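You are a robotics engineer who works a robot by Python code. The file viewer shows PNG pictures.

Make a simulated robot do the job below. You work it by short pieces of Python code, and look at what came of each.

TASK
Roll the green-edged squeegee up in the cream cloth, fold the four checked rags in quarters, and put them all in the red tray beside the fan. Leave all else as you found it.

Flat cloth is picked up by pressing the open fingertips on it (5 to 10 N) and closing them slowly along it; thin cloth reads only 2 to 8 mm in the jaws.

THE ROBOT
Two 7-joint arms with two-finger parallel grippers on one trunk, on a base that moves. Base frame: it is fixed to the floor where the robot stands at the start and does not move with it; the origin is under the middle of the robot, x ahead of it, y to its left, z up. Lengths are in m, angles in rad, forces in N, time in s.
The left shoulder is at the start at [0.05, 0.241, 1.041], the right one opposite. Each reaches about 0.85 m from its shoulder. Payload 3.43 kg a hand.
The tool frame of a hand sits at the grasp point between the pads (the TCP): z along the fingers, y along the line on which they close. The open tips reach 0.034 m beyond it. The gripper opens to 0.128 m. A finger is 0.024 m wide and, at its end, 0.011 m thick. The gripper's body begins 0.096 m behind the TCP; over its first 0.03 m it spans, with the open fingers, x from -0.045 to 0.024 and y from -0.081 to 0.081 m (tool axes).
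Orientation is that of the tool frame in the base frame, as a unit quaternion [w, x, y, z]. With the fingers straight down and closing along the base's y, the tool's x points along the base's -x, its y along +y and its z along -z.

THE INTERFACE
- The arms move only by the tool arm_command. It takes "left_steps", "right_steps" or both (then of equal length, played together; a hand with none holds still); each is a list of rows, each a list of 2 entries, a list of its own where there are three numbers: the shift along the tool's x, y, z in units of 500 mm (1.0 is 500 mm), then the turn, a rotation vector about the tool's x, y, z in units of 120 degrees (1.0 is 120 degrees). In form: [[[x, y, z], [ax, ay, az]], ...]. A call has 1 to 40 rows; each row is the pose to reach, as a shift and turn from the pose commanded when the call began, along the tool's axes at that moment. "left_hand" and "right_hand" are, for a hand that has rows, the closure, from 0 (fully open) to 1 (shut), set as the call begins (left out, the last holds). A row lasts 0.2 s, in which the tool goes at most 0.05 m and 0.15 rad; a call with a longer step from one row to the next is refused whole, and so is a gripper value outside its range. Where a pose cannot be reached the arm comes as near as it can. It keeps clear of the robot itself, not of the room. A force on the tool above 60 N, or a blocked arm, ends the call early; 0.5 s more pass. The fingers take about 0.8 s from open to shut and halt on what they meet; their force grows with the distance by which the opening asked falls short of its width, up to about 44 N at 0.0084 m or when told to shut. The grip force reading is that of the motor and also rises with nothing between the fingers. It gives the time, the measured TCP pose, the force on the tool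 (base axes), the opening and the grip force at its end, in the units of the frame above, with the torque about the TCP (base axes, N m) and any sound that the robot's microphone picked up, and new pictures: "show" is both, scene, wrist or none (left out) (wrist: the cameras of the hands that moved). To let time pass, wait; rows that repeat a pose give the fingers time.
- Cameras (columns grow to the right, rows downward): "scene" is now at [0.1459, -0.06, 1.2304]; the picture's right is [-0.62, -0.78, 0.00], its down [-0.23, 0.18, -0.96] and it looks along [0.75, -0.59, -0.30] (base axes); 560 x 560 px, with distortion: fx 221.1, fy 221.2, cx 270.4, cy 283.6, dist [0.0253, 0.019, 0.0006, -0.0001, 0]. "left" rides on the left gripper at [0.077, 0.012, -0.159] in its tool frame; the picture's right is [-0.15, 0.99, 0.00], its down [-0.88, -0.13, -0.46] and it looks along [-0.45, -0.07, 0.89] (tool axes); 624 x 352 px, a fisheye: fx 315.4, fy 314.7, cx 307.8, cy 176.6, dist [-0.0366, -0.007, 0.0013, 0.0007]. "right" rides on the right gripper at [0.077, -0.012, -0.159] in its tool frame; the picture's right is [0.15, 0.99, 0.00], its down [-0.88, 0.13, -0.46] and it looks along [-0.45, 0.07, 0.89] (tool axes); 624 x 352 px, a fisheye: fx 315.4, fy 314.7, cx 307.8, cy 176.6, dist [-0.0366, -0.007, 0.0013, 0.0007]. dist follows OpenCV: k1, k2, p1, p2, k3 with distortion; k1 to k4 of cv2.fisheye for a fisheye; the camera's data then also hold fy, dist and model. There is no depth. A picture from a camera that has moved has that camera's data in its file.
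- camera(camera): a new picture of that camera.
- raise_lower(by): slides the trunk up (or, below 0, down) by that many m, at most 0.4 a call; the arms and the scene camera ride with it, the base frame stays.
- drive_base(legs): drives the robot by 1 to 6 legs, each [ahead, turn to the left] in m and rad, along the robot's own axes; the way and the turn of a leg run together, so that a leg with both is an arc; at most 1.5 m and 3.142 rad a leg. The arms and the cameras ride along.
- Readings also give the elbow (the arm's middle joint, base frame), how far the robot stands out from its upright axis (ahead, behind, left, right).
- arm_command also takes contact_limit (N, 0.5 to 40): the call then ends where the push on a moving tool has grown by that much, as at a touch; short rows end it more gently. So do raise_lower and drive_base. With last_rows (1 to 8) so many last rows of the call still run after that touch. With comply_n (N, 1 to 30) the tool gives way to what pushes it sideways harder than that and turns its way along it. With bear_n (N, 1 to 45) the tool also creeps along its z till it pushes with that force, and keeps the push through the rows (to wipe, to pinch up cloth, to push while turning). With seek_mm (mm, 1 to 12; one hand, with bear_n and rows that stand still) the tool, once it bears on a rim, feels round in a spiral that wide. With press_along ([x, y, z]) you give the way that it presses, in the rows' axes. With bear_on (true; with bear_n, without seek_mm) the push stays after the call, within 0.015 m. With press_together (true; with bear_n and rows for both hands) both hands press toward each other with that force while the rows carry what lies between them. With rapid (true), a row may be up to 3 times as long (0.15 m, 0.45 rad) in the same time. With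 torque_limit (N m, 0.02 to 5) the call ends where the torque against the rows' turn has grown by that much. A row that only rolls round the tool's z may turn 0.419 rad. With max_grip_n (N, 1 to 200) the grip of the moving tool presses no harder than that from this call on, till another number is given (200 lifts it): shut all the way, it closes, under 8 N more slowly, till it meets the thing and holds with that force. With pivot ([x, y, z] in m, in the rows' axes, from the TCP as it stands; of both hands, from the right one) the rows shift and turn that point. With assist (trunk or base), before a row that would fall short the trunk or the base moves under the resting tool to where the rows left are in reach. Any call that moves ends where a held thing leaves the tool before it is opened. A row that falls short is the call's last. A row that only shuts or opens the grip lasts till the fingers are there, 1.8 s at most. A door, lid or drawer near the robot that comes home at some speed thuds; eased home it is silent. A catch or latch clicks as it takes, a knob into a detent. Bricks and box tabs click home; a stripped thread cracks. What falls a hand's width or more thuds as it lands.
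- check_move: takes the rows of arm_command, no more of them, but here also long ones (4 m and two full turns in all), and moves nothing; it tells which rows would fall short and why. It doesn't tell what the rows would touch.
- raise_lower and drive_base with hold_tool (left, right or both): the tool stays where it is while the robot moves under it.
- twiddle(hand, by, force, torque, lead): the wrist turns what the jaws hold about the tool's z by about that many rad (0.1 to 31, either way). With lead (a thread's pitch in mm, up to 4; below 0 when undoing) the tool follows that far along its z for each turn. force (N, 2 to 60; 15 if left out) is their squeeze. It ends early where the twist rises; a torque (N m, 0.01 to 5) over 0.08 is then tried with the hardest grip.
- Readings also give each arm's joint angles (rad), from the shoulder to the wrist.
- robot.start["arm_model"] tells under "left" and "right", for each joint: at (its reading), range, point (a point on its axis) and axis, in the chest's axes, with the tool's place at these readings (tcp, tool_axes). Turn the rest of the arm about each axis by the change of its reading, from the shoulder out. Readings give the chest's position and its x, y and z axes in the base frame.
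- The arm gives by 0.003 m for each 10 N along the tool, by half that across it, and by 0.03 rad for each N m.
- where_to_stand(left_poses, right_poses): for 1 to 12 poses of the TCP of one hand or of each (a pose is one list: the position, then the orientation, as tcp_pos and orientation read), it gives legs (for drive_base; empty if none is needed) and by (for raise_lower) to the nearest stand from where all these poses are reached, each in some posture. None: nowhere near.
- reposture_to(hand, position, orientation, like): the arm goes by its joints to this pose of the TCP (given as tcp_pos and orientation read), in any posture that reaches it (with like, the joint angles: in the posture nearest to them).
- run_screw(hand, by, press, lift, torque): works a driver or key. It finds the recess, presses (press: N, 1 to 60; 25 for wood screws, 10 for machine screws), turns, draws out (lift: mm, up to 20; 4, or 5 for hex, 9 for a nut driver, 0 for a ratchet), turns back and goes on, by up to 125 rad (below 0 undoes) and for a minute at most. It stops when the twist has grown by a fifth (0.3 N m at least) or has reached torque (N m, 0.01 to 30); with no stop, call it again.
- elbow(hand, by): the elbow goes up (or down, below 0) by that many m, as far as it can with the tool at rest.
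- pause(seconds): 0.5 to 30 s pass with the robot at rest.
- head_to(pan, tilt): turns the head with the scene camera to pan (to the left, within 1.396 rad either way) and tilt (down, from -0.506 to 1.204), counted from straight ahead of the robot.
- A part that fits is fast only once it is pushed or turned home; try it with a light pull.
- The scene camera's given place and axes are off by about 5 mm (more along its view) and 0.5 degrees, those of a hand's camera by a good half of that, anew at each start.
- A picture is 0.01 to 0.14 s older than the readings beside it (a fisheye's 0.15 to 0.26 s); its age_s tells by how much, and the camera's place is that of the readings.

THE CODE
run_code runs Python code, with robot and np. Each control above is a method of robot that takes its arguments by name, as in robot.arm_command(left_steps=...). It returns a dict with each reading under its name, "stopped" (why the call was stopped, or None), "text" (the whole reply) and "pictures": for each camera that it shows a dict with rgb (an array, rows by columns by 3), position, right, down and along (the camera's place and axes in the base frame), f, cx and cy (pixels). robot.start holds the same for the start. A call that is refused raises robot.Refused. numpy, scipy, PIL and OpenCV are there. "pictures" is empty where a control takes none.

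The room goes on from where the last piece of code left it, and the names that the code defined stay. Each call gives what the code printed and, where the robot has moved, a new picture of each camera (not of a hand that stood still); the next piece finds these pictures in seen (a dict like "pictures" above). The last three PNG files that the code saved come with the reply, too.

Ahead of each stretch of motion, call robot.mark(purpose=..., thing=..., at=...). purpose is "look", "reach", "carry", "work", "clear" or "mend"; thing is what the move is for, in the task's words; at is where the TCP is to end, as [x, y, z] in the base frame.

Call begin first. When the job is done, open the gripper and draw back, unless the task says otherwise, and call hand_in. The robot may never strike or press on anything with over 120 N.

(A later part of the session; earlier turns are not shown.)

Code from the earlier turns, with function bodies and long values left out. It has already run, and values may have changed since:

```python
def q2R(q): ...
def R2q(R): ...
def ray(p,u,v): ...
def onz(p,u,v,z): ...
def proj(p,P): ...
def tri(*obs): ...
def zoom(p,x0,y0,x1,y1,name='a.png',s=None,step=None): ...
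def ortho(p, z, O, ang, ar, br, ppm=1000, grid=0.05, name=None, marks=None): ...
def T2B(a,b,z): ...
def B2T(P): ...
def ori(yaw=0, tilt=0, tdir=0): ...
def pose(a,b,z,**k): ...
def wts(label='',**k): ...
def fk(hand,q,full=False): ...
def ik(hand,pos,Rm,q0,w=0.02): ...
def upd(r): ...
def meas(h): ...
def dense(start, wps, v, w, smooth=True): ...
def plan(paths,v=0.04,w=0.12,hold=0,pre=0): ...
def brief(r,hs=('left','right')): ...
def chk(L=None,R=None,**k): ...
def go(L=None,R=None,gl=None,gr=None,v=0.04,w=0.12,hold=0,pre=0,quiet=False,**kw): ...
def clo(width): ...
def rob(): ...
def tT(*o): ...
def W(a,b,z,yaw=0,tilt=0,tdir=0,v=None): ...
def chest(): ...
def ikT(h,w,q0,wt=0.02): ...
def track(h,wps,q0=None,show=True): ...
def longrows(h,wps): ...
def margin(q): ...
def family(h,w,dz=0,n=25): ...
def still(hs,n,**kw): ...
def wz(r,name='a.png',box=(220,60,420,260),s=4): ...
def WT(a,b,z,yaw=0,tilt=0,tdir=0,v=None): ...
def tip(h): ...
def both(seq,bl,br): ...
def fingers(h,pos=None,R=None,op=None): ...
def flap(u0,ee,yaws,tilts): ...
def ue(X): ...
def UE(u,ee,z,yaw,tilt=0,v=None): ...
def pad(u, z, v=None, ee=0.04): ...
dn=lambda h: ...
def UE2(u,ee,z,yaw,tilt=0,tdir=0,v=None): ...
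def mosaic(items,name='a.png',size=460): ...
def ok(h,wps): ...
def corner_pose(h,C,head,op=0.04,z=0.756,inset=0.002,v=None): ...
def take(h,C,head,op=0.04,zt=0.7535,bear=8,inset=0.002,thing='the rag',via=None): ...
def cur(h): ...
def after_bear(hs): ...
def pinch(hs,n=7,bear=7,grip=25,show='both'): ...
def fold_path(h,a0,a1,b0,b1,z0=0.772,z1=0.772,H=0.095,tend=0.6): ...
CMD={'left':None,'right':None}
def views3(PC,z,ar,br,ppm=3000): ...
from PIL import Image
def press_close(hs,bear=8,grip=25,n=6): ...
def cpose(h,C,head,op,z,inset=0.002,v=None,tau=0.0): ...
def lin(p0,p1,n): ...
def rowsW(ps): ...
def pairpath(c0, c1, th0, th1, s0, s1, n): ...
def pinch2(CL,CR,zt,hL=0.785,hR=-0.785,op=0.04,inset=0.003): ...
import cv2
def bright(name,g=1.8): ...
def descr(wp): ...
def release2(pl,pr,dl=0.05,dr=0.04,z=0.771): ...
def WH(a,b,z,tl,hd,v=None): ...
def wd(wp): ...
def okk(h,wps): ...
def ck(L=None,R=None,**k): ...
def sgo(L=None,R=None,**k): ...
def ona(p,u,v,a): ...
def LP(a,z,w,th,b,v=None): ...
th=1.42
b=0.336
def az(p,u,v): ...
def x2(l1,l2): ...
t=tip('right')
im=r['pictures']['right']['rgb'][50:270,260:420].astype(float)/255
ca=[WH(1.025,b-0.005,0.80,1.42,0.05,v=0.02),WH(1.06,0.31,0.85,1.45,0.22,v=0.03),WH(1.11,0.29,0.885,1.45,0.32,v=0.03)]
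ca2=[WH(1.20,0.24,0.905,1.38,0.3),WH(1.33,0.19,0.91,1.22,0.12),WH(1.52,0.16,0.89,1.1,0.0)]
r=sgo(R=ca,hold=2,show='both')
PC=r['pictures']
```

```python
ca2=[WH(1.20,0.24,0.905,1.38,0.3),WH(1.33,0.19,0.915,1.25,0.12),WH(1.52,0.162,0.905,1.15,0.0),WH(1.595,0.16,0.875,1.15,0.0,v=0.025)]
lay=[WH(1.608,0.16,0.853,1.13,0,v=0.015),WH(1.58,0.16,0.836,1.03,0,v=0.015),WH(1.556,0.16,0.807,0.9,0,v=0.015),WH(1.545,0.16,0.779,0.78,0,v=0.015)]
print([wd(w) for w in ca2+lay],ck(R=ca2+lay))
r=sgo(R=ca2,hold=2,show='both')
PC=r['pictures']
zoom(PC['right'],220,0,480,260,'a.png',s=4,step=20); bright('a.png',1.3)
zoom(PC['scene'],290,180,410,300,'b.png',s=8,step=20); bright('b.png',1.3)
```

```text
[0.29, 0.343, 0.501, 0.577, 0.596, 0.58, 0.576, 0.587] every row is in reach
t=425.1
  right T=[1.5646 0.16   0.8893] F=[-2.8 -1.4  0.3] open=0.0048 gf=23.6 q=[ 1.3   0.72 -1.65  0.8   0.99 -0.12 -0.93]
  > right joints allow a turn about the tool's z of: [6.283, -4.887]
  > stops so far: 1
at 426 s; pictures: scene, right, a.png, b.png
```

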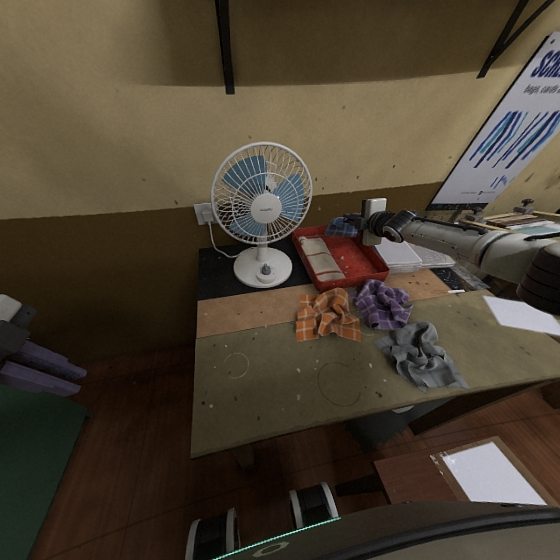

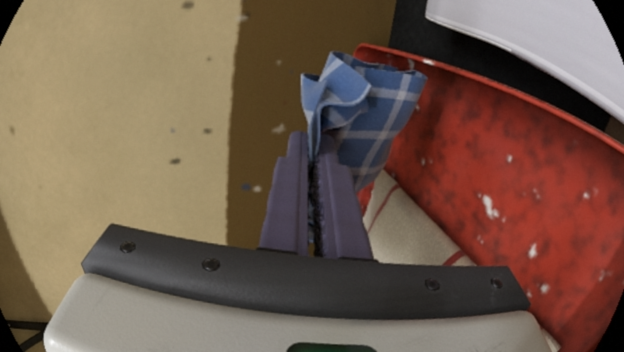

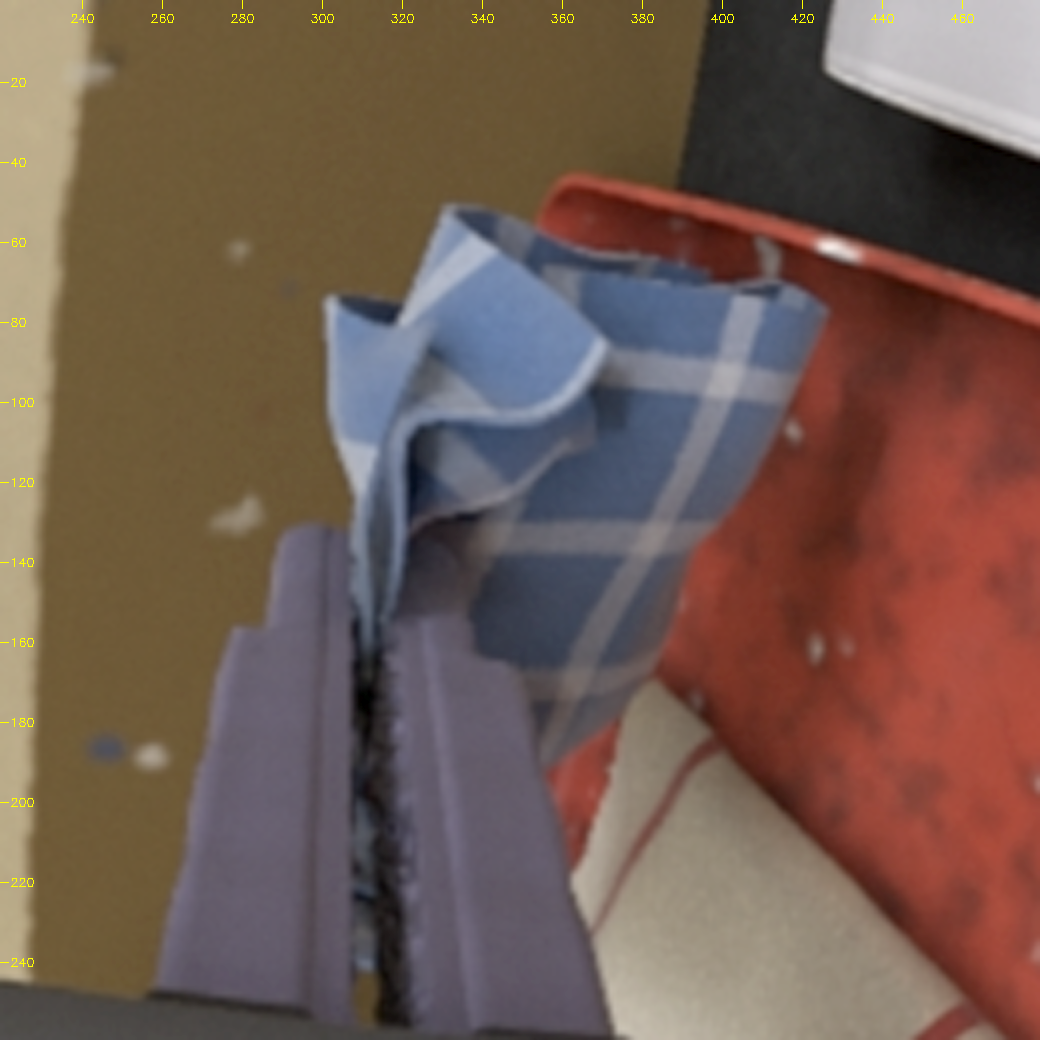

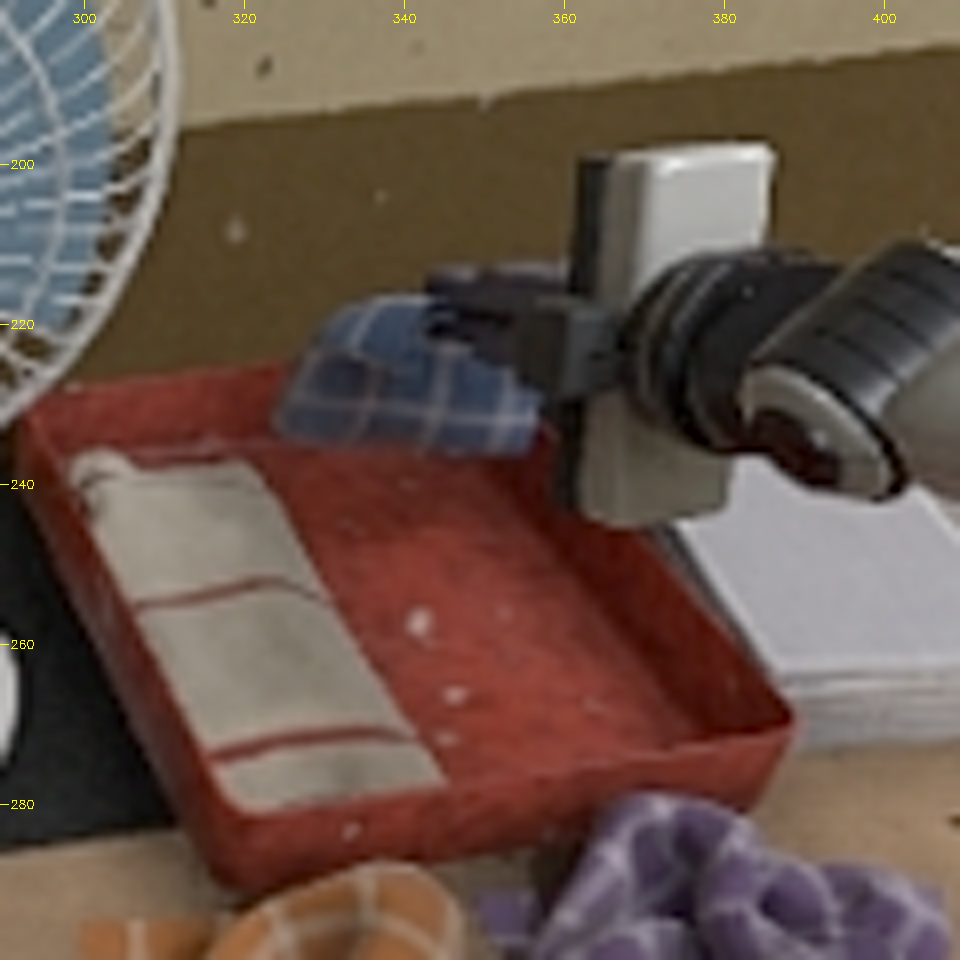

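```python
R_,S_=PC['right'],PC['scene']
for n,o in dict(br=((426,76),(356,236)),s1=((417,96),(352.5,236)),s2=((399,133),(344,236)),s3=((381,168),(334,235))).items(): print(n,tT((R_,*o[0]),(S_,*o[1])))
print(tip('right'))
```

```text
br (array([1.5821, 0.0981, 0.7986]), [0.0013, 0.0013])
s1 (array([1.5821, 0.1137, 0.8017]), [0.0022, 0.0022])
s2 (array([1.5894, 0.1455, 0.8022]), [0.0029, 0.0029])
s3 (array([1.6013, 0.181 , 0.8021]), [0.0014, 0.0014])
[1.5957 0.1601 0.8755]
at 426 s; pictures: none, as the robot has not moved
```

```python
b1=0.163
lay=[WH(1.612,b1,0.85,1.16,0,v=0.015),WH(1.613,b1,0.83,1.14,0,v=0.01),WH(1.59,b1,0.823,1.08,0,v=0.014),WH(1.565,b1,0.812,0.99,0,v=0.014)]
print([wd(w) for w in lay])
r=sgo(R=lay,hold=1,show='both')
PC=r['pictures']
zoom(PC['right'],200,0,460,260,'a.png',s=4,step=20); bright('a.png',1.3)
zoom(PC['scene'],290,180,410,300,'b.png',s=8,step=20); bright('b.png',1.3)
```

```text
[0.598, 0.606, 0.59, 0.575]
t=427.8
  right T=[1.537  0.1639 0.8307] F=[-0.5  0.1  1.2] open=0.0048 gf=23.7 q=[ 1.41  0.7  -2.01  0.83  1.24 -0.13 -0.9 ]
  > right joints allow a turn about the tool's z of: [6.283, -5.236]
  > stops so far: 1
at 428 s; pictures: scene, right, a.png, b.png
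```

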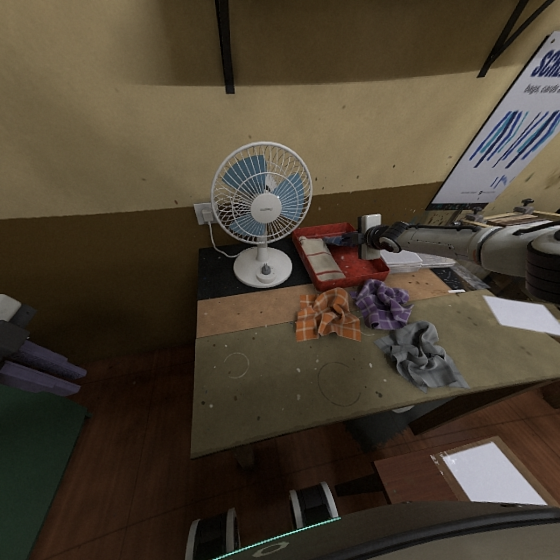

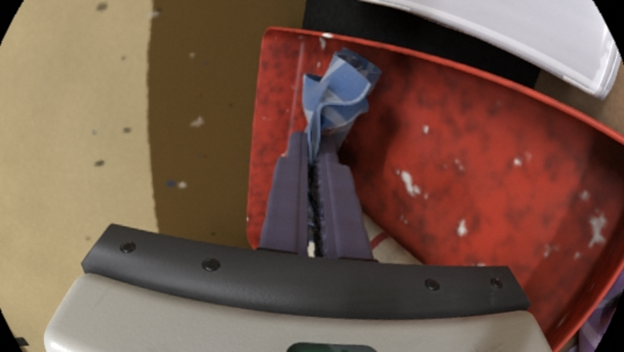

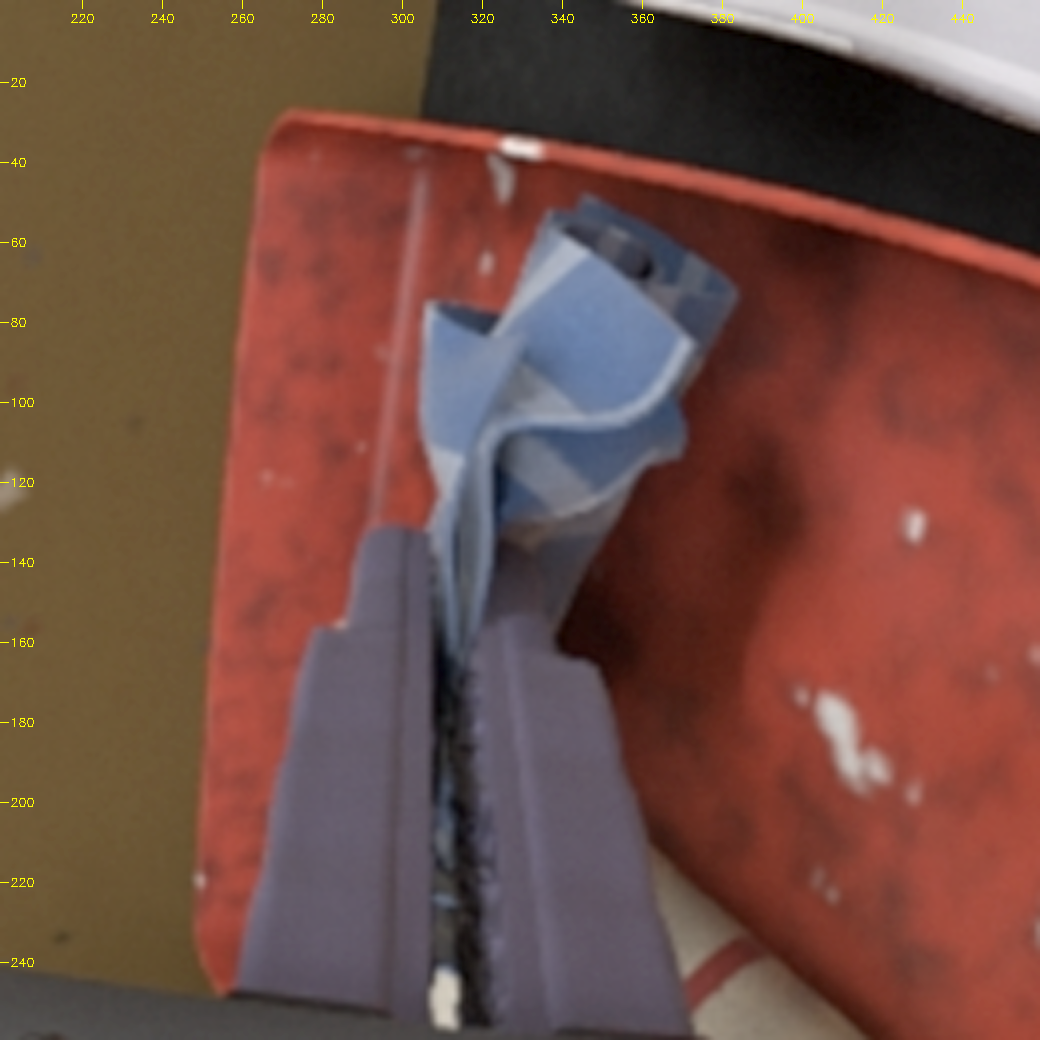

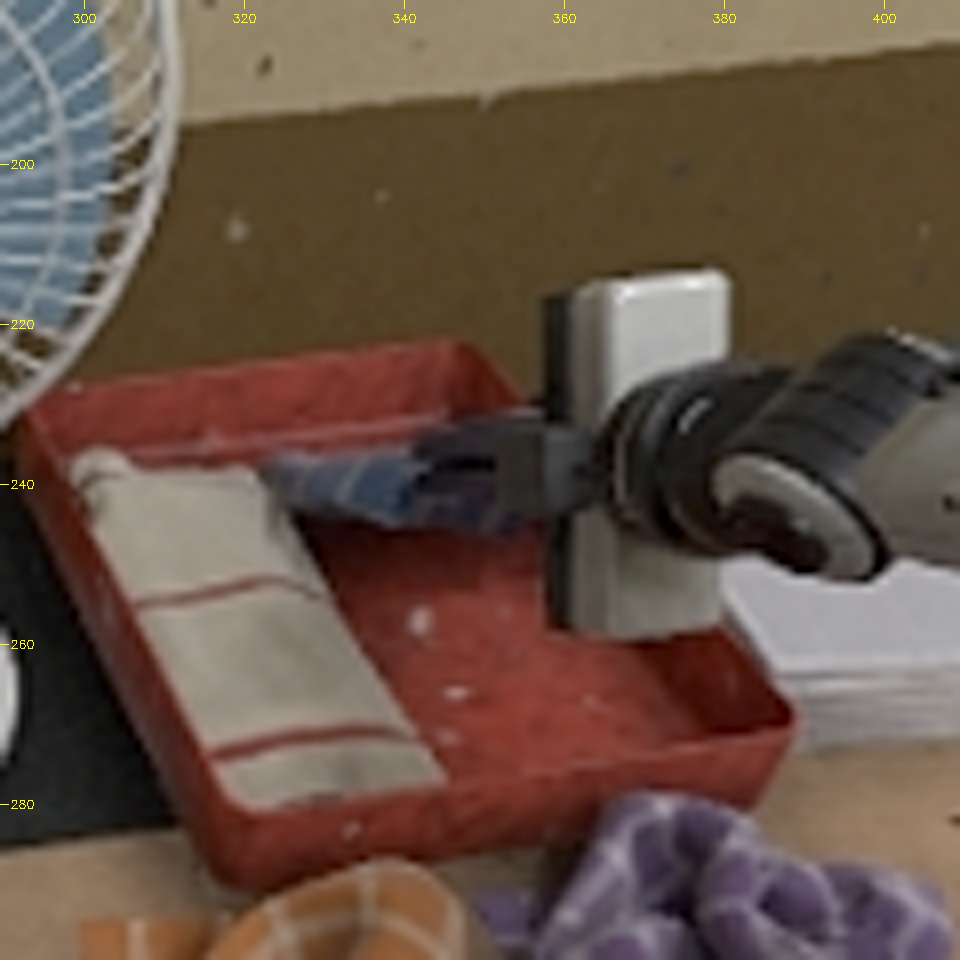

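```python
R_,S_=PC['right'],PC['scene']
for p in ((383,73),(346,49),(360,125),(340,158),(336,53),(372,85),(369,112),(307,76)): print(p,np.round(B2T(onz(R_,*p,0.759)),3),np.round(B2T(onz(R_,*p,0.785)),3),np.round(B2T(onz(R_,*p,0.81)),3))
zoom(R_,295,35,400,175,'a.png',s=8,step=10); bright('a.png',1.4)
print(tip('right'))
```

```text
(383, 73) [1.564 0.108 0.759] [1.54  0.104 0.785] [1.518 0.101 0.81 ]
(346, 49) [1.608 0.097 0.759] [1.578 0.096 0.785] [1.549 0.094 0.81 ]
(360, 125) [1.576 0.152 0.759] [1.55  0.142 0.785] [1.526 0.132 0.81 ]
(340, 158) [1.59  0.187 0.759] [1.563 0.172 0.785] [1.536 0.157 0.81 ]
(336, 53) [1.62  0.103 0.759] [1.588 0.1   0.785] [1.557 0.098 0.81 ]
(372, 85) [1.572 0.119 0.759] [1.547 0.114 0.785] [1.523 0.109 0.81 ]
(369, 112) [1.569 0.139 0.759] [1.545 0.131 0.785] [1.522 0.123 0.81 ]
(307, 76) [1.656 0.131 0.759] [1.619 0.124 0.785] [1.582 0.117 0.81 ]
[1.5654 0.1638 0.812 ]
at 428 s; pictures: a.png
```

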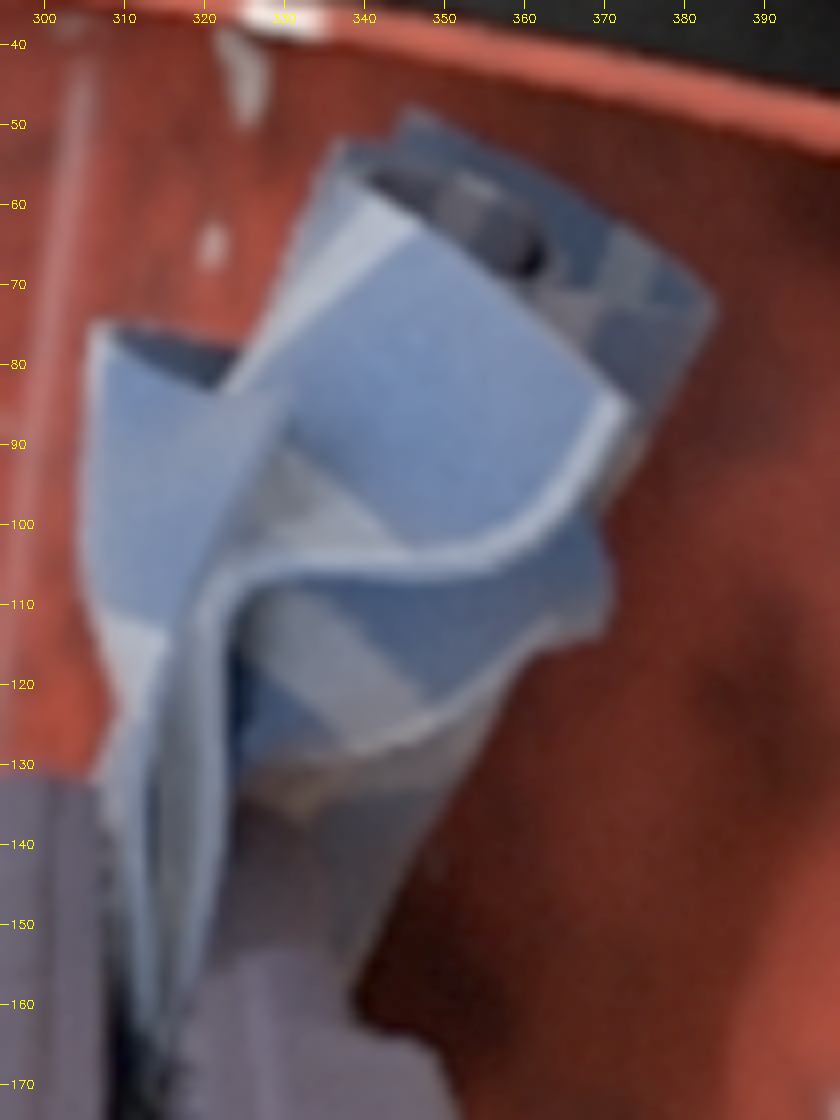

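```python
robot.mark(purpose='mend',thing='the blue checked rag',at=list(map(float,T2B(1.55,0.163,0.88))))
A=[WH(1.572,b1,0.84,0.9,0,v=0.02),WH(1.577,b1,0.858,0.76,0,v=0.02)]
print([wd(w) for w in A])
r=sgo(R=A,hold=2,show='both')
PC=r['pictures']
zoom(PC['right'],200,0,460,260,'a.png',s=4,step=20); bright('a.png',1.3)
zoom(PC['scene'],290,180,410,300,'b.png',s=8,step=20); bright('b.png',1.3)
```

```text
[0.581, 0.601]
t=429.2
  right T=[1.5541 0.1632 0.8823] F=[-2.3 -1.6 -0.8] open=0.0048 gf=23.7 q=[ 1.47  0.55 -1.8   0.5   1.87 -0.6  -1.69]
  > right joints allow a turn about the tool's z of: [4.887, -1.222]
  > stops so far: 1
at 430 s; pictures: scene, right, a.png, b.png
```

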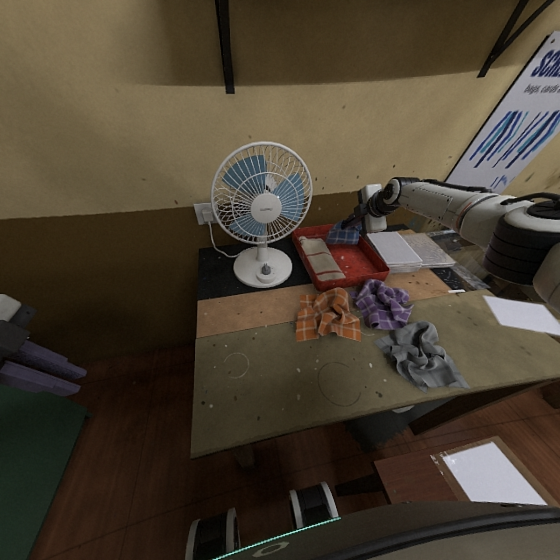

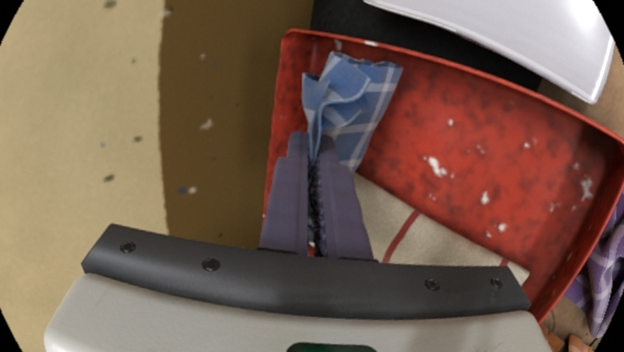

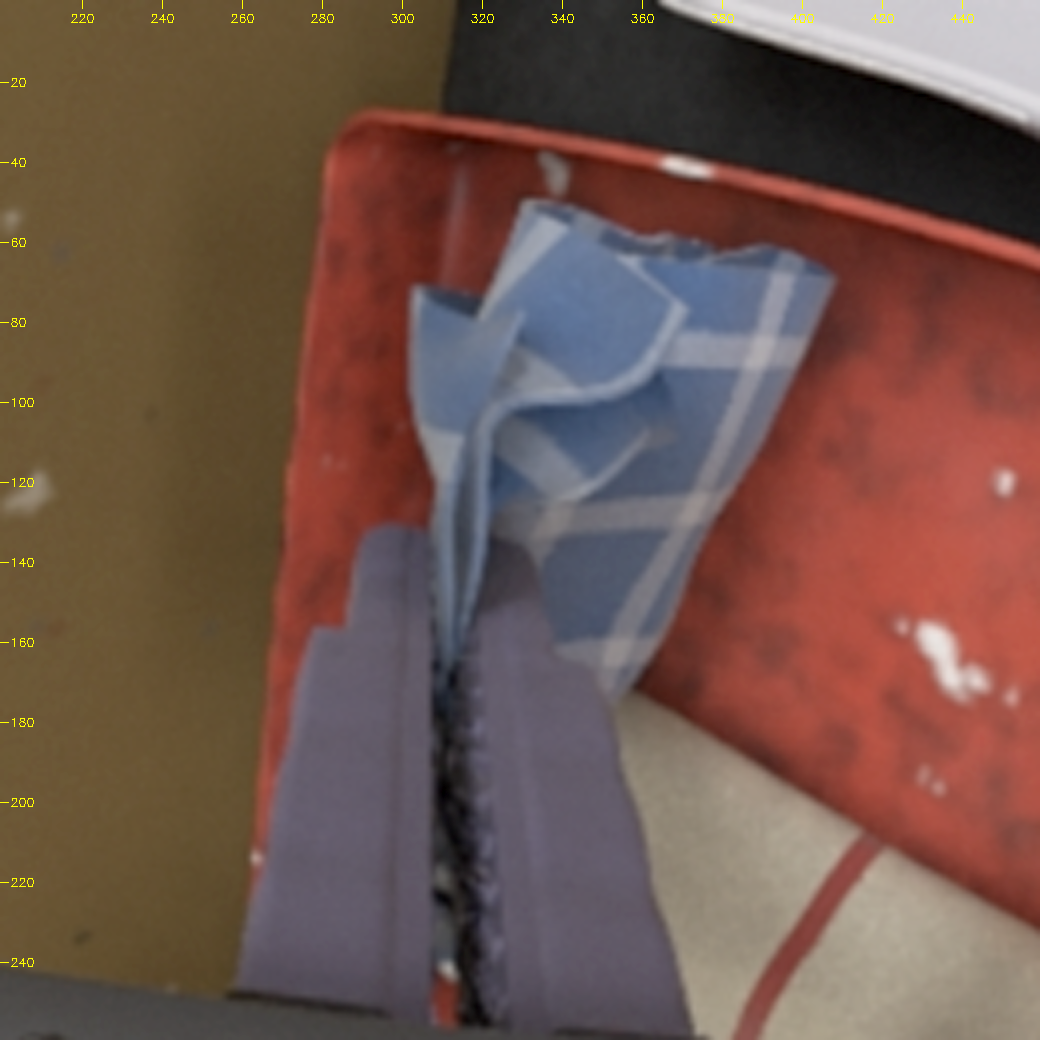

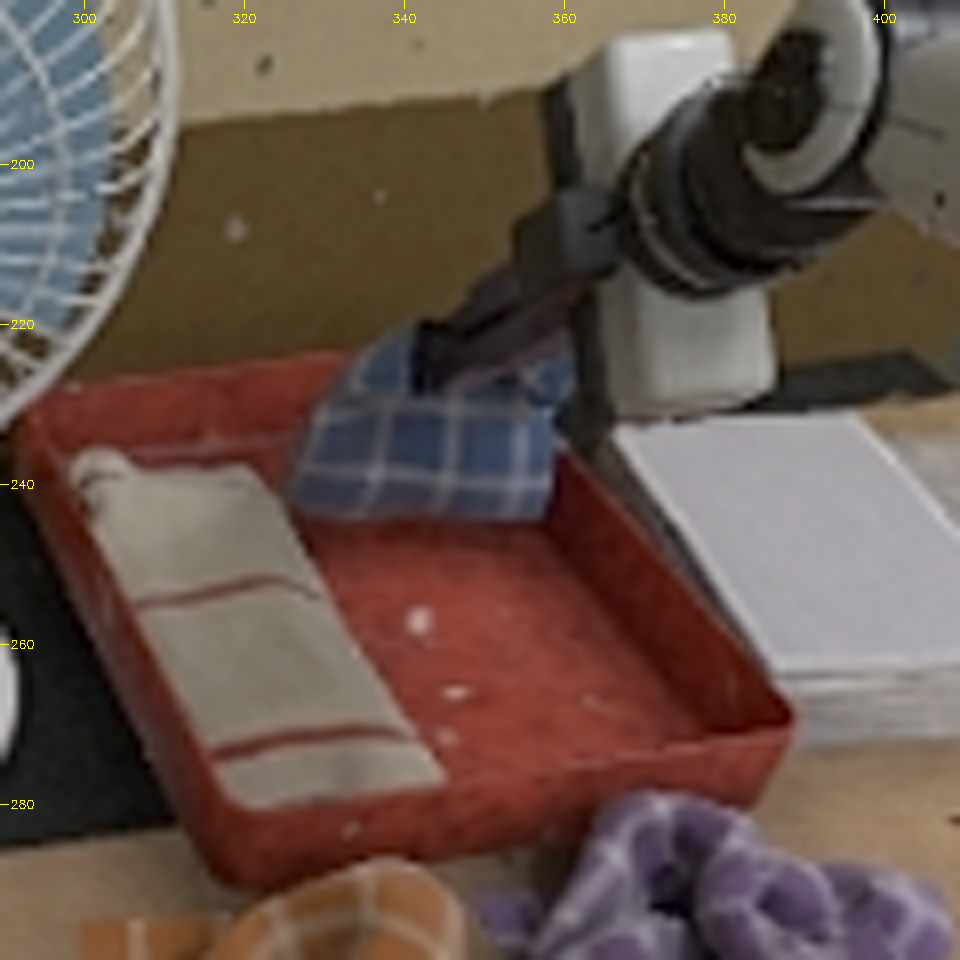

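```python
import inspect
for c in ('scene','right'):
    r=robot.camera(camera=c); PC[c]=r['pictures'][c]
from PIL import Image
Image.fromarray(PC['scene']['rgb']).resize((1120,1120),Image.LANCZOS).save('s.png')
Image.fromarray(PC['right']['rgb']).resize((1248,704),Image.LANCZOS).save('r.png')
print(tip('right'))
```

```text
[1.5775 0.1633 0.8577]
at 431 s; pictures: s.png, r.png
```

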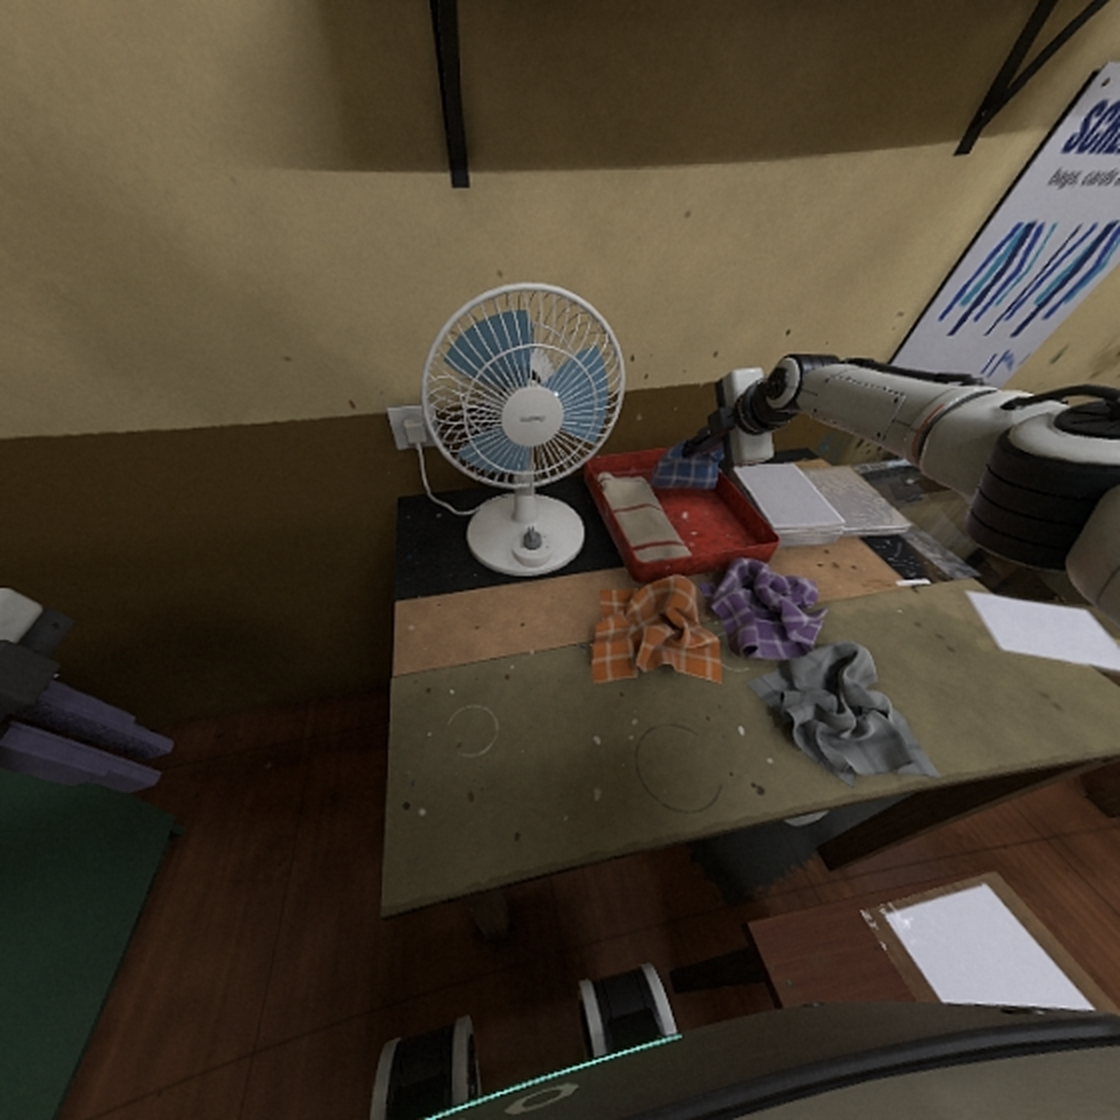

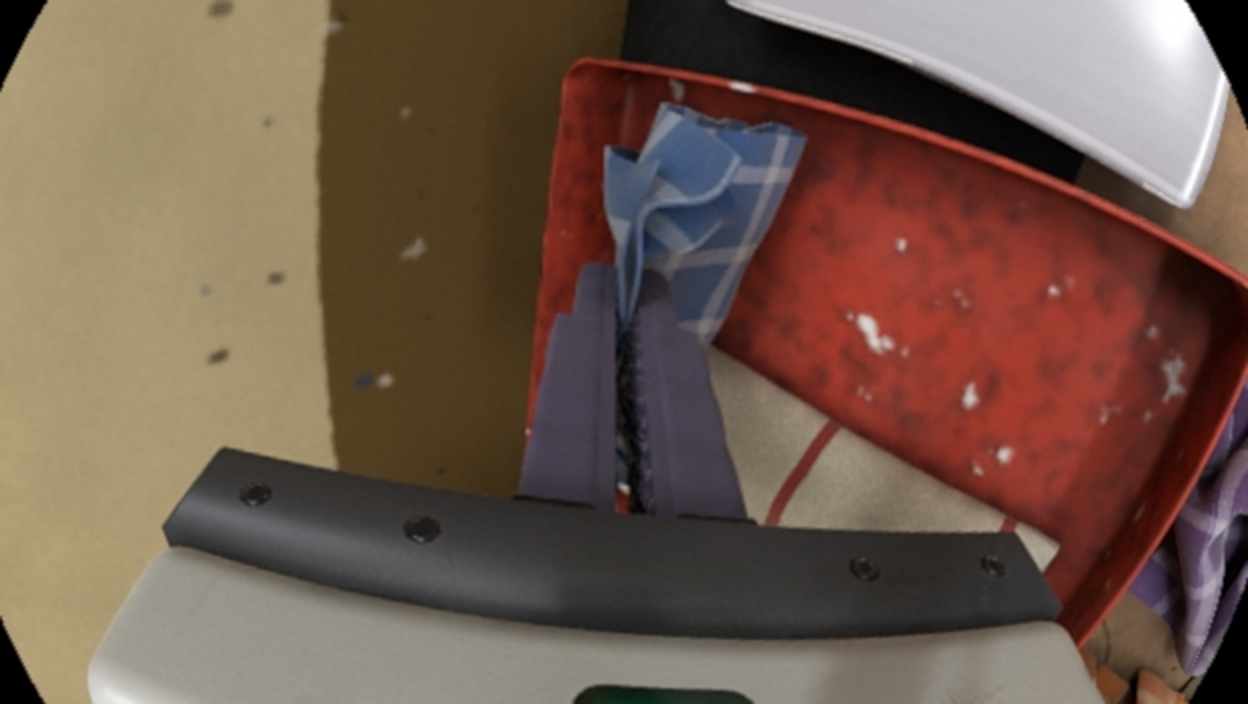

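```python
W=[WH(1.575,b1,0.845,0.76,0,v=0.013),WH(1.53,b1,0.835,0.76,0,v=0.048),WH(1.495,b1,0.815,0.76,0,v=0.045)]
rows,poses=plan({'right':W},0.048,0.12,0,0)
print(np.round(np.array(rows['right_steps'])[:,0]*500,1))
print(ck(None,W,v=0.048))
```

```text
[[ -0.    9.8   7.6]
 [  0.   47.4 -14.2]
 [ -0.   89.1 -25.3]]
every row is in reach
at 431 s; pictures: scene
```

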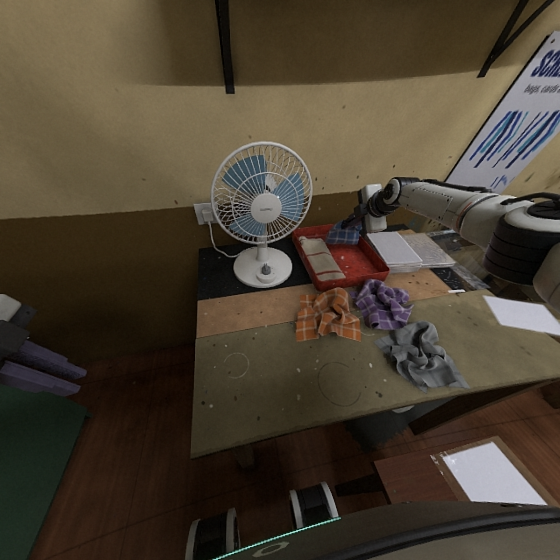

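```python
def rowsgo(h,W,g=None,**kw):
    p0,R0=cur(h); rows=[]
    for w_ in W:
        p,R=w_[0],w_[1]
        rows.append([list(map(float,R0.inv().apply(p-p0)/0.5)),list(map(float,(R0.inv()*R).as_rotvec()/(2*np.pi/3)))])
    c=robot.check_move(**{h+'_steps':rows})
    assert 'every row is in reach' in c['text'],c['text']
    if g is not None: kw[h+'_hand']=float(g)
    r=upd(robot.arm_command(**{h+'_steps':rows},**kw))
    CMD[h]=(W[-1][0],W[-1][1]) if not r['stopped'] else None
    brief(r,[h]); return r
robot.mark(purpose='carry',thing='the blue checked rag',at=list(map(float,T2B(1.46,b1,0.83))))
W=[WH(1.577,b1,0.848,0.76,0),WH(1.576,b1,0.843,0.76,0),WH(1.515,b1,0.833,0.76,0),WH(1.485,b1,0.808,0.76,0),WH(1.485,b1,0.808,0.76,0)]
r=rowsgo('right',W,rapid=True,show='both')
PC.update(r['pictures'])
zoom(PC['scene'],280,200,400,300,'a.png',s=9)
zoom(PC['right'],200,0,560,300,'b.png',s=3)
```

```text
t=432.6
  right T=[1.4617 0.1639 0.8327] F=[-1.  -1.3  0.7] open=0.0048 gf=23.1 q=[ 1.59  0.89 -2.11  1.2   1.32 -0.39 -0.95]
  > right joints allow a turn about the tool's z of: [4.189, -2.269]
  > stops so far: 1
at 433 s; pictures: scene, right, a.png, b.png
```

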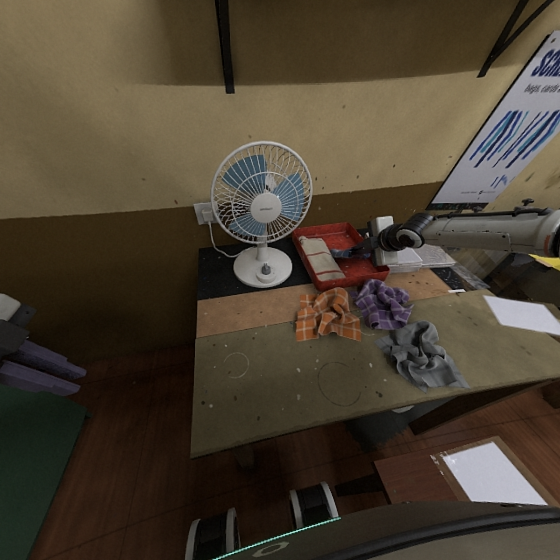

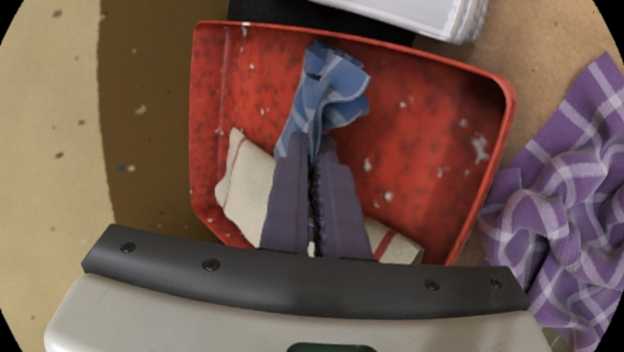

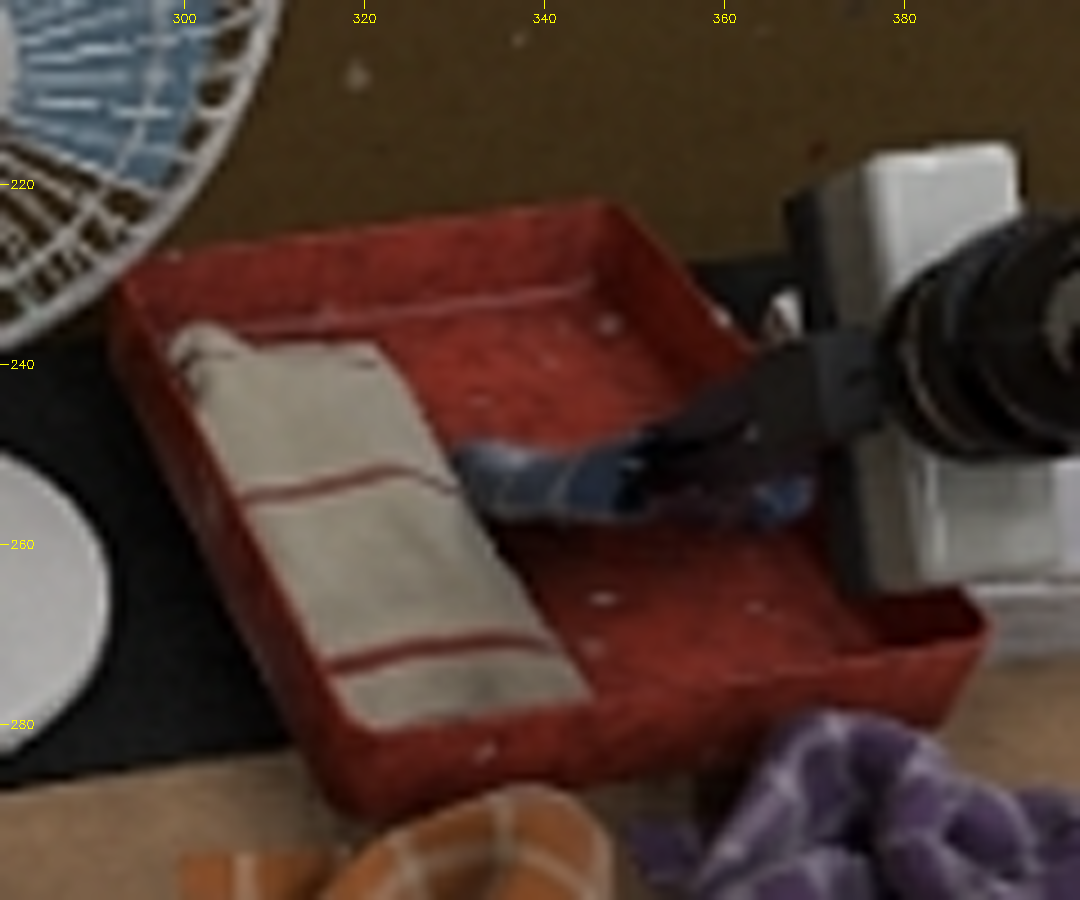

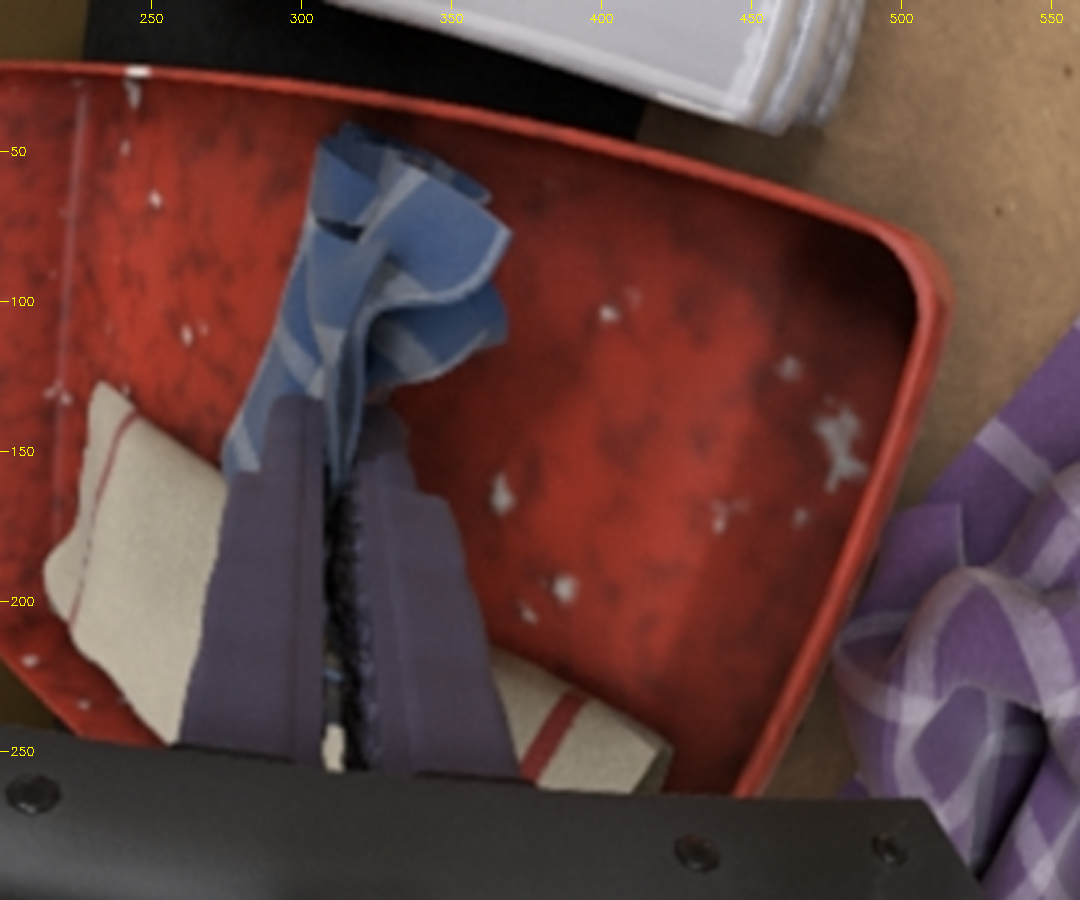

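```python
r=robot.camera(camera='right'); PC['right']=r['pictures']['right']
zoom(PC['right'],250,20,400,190,'b.png',s=6)
p=PC['right']
print(B2T(p['position']))
for uv in [(275,147),(306,48),(315,41),(362,62),(369,77),(368,112),(325,130)]:
    print(uv,[np.round(onz(p,*uv,z),3) for z in (0.76,0.78,0.80)])
```

```text
[1.3611 0.0854 0.9557]
(275, 147) [array([ 1.551, -0.308,  0.76 ]), array([ 1.527, -0.313,  0.78 ]), array([ 1.503, -0.317,  0.8  ])]
(306, 48) [array([ 1.498, -0.396,  0.76 ]), array([ 1.48 , -0.392,  0.78 ]), array([ 1.461, -0.387,  0.8  ])]
(315, 41) [array([ 1.487, -0.4  ,  0.76 ]), array([ 1.47 , -0.396,  0.78 ]), array([ 1.453, -0.391,  0.8  ])]
(362, 62) [array([ 1.444, -0.377,  0.76 ]), array([ 1.431, -0.375,  0.78 ]), array([ 1.418, -0.372,  0.8  ])]
(369, 77) [array([ 1.439, -0.365,  0.76 ]), array([ 1.427, -0.364,  0.78 ]), array([ 1.414, -0.363,  0.8  ])]
(368, 112) [array([ 1.442, -0.34 ,  0.76 ]), array([ 1.43 , -0.341,  0.78 ]), array([ 1.417, -0.342,  0.8  ])]
(325, 130) [array([ 1.485, -0.325,  0.76 ]), array([ 1.468, -0.328,  0.78 ]), array([ 1.451, -0.331,  0.8  ])]
at 433 s; pictures: b.png
```

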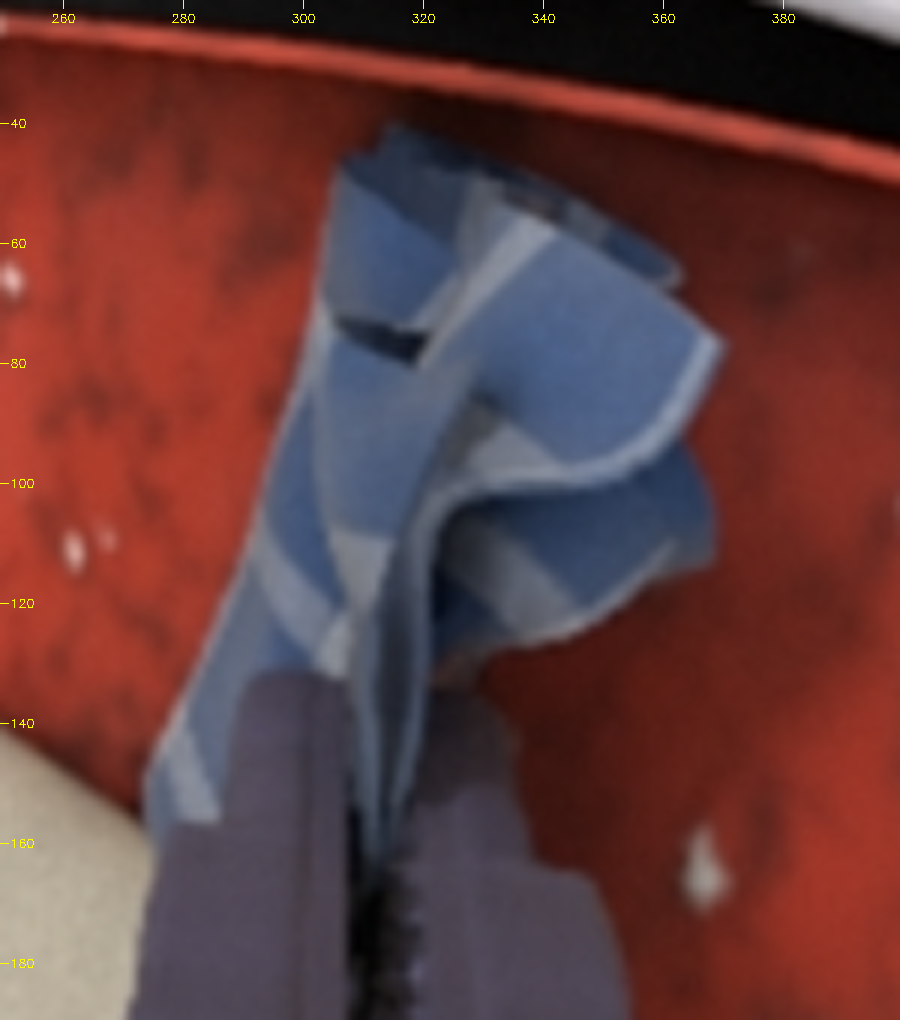

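```python
for uv in [(275,147),(306,48),(315,41),(362,62),(369,77),(368,112),(325,130)]:
    print(uv,[np.round(B2T(onz(p,*uv,z)),3) for z in (0.76,0.78,0.80)])
s=PC['scene']
for uv in [(331,249),(333,257),(369,254),(368,257.5),(350,247.5)]:
    print(uv,[np.round(B2T(onz(s,*uv,z)),3) for z in (0.76,0.78,0.80)])
r=robot.camera(camera='scene'); PC['scene']=r['pictures']['scene']
im=PC['scene']['rgb'][230:275,320:385].astype(float)
im=np.clip((im/255)**0.6*255*1.15,0,255).astype(np.uint8)
Image.fromarray(cv2.resize(im,None,fx=18,fy=18,interpolation=cv2.INTER_CUBIC)).save('a.png')
```

```text
(275, 147) [array([1.568, 0.203, 0.76 ]), array([1.547, 0.191, 0.78 ]), array([1.526, 0.179, 0.8  ])]
(306, 48) [array([1.546, 0.103, 0.76 ]), array([1.527, 0.101, 0.78 ]), array([1.508, 0.099, 0.8  ])]
(315, 41) [array([1.537, 0.096, 0.76 ]), array([1.519, 0.095, 0.78 ]), array([1.501, 0.093, 0.8  ])]
(362, 62) [array([1.489, 0.104, 0.76 ]), array([1.476, 0.102, 0.78 ]), array([1.463, 0.1  , 0.8  ])]
(369, 77) [array([1.48 , 0.113, 0.76 ]), array([1.468, 0.11 , 0.78 ]), array([1.456, 0.108, 0.8  ])]
(368, 112) [array([1.475, 0.139, 0.76 ]), array([1.464, 0.133, 0.78 ]), array([1.452, 0.128, 0.8  ])]
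(325, 130) [array([1.511, 0.166, 0.76 ]), array([1.496, 0.158, 0.78 ]), array([1.481, 0.149, 0.8  ])]
(331, 249) [array([1.567, 0.199, 0.76 ]), array([1.542, 0.213, 0.78 ]), array([1.518, 0.227, 0.8  ])]
(333, 257) [array([1.519, 0.21 , 0.76 ]), array([1.496, 0.224, 0.78 ]), array([1.474, 0.238, 0.8  ])]
(369, 254) [array([1.508, 0.071, 0.76 ]), array([1.486, 0.089, 0.78 ]), array([1.464, 0.108, 0.8  ])]
(368, 257.5) [array([1.49 , 0.085, 0.76 ]), array([1.468, 0.103, 0.78 ]), array([1.447, 0.121, 0.8  ])]
(350, 247.5) [array([1.561, 0.122, 0.76 ]), array([1.537, 0.139, 0.78 ]), array([1.513, 0.156, 0.8  ])]
at 433 s; pictures: a.png
```

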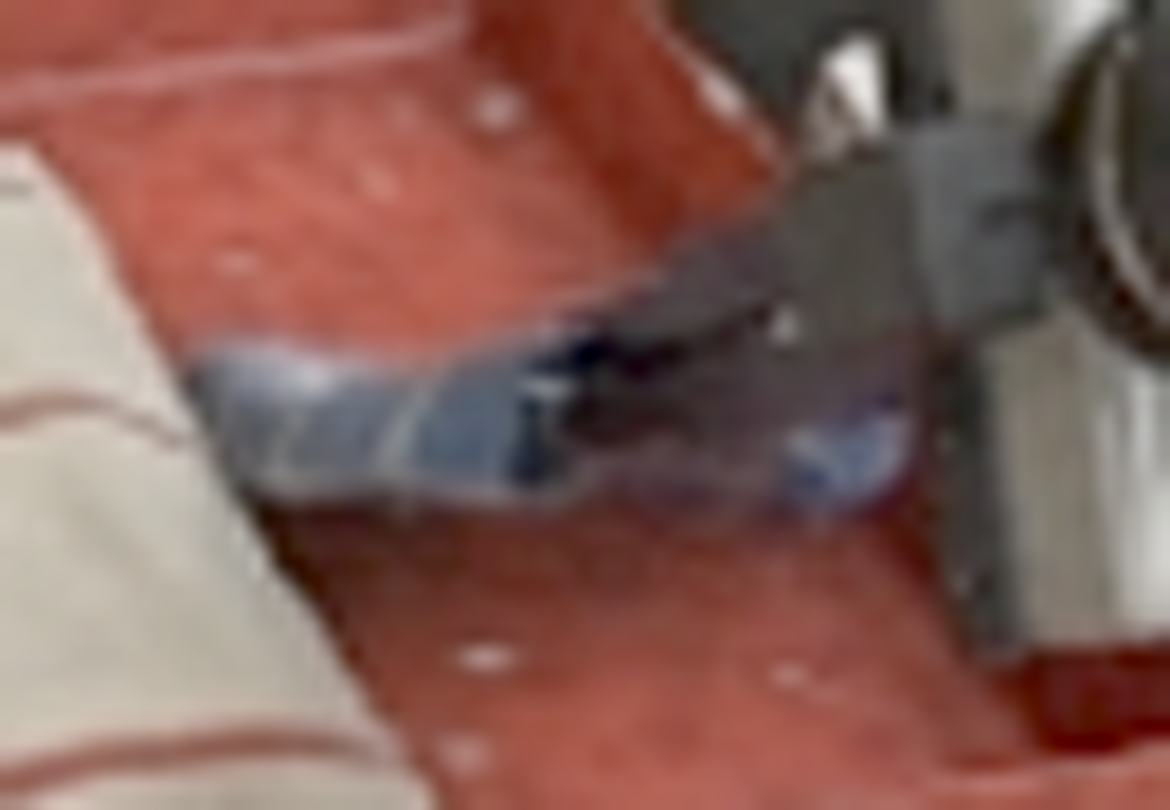

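```python
robot.mark(purpose='carry',thing='the blue checked rag',at=list(map(float,T2B(1.49,b1,0.80))))
W=[WH(1.478,0.160,0.790,0.8,0,v=0.012),WH(1.492,0.167,0.781,0.82,0,v=0.010),WH(1.51,0.170,0.776,0.82,0,v=0.010)]
r=sgo(R=W,hold=1,show='both')
PC.update(r['pictures'])
def gz(p,box,name,s,g=0.65):
    im=p['rgb'][box[1]:box[3],box[0]:box[2]].astype(float)
    im=np.clip((im/255)**g*255*1.1,0,255).astype(np.uint8)
    q=dict(p); q['rgb']=np.clip((p['rgb'].astype(float)/255)**g*255*1.1,0,255).astype(np.uint8)
    zoom(q,*box,name,s=s)
gz(PC['scene'],(305,220,390,290),'a.png',13)
gz(PC['right'],(200,0,440,220),'b.png',5,0.8)
```

```text
t=434.7
  right T=[1.4854 0.1701 0.7996] F=[-3.2 -0.6  0. ] open=0.0048 gf=23.7 q=[ 1.48  0.79 -2.1   1.04  1.25 -0.26 -0.87]
  > right joints allow a turn about the tool's z of: [6.283, -2.618]
  > stops so far: 1
at 435 s; pictures: scene, right, a.png, b.png
```

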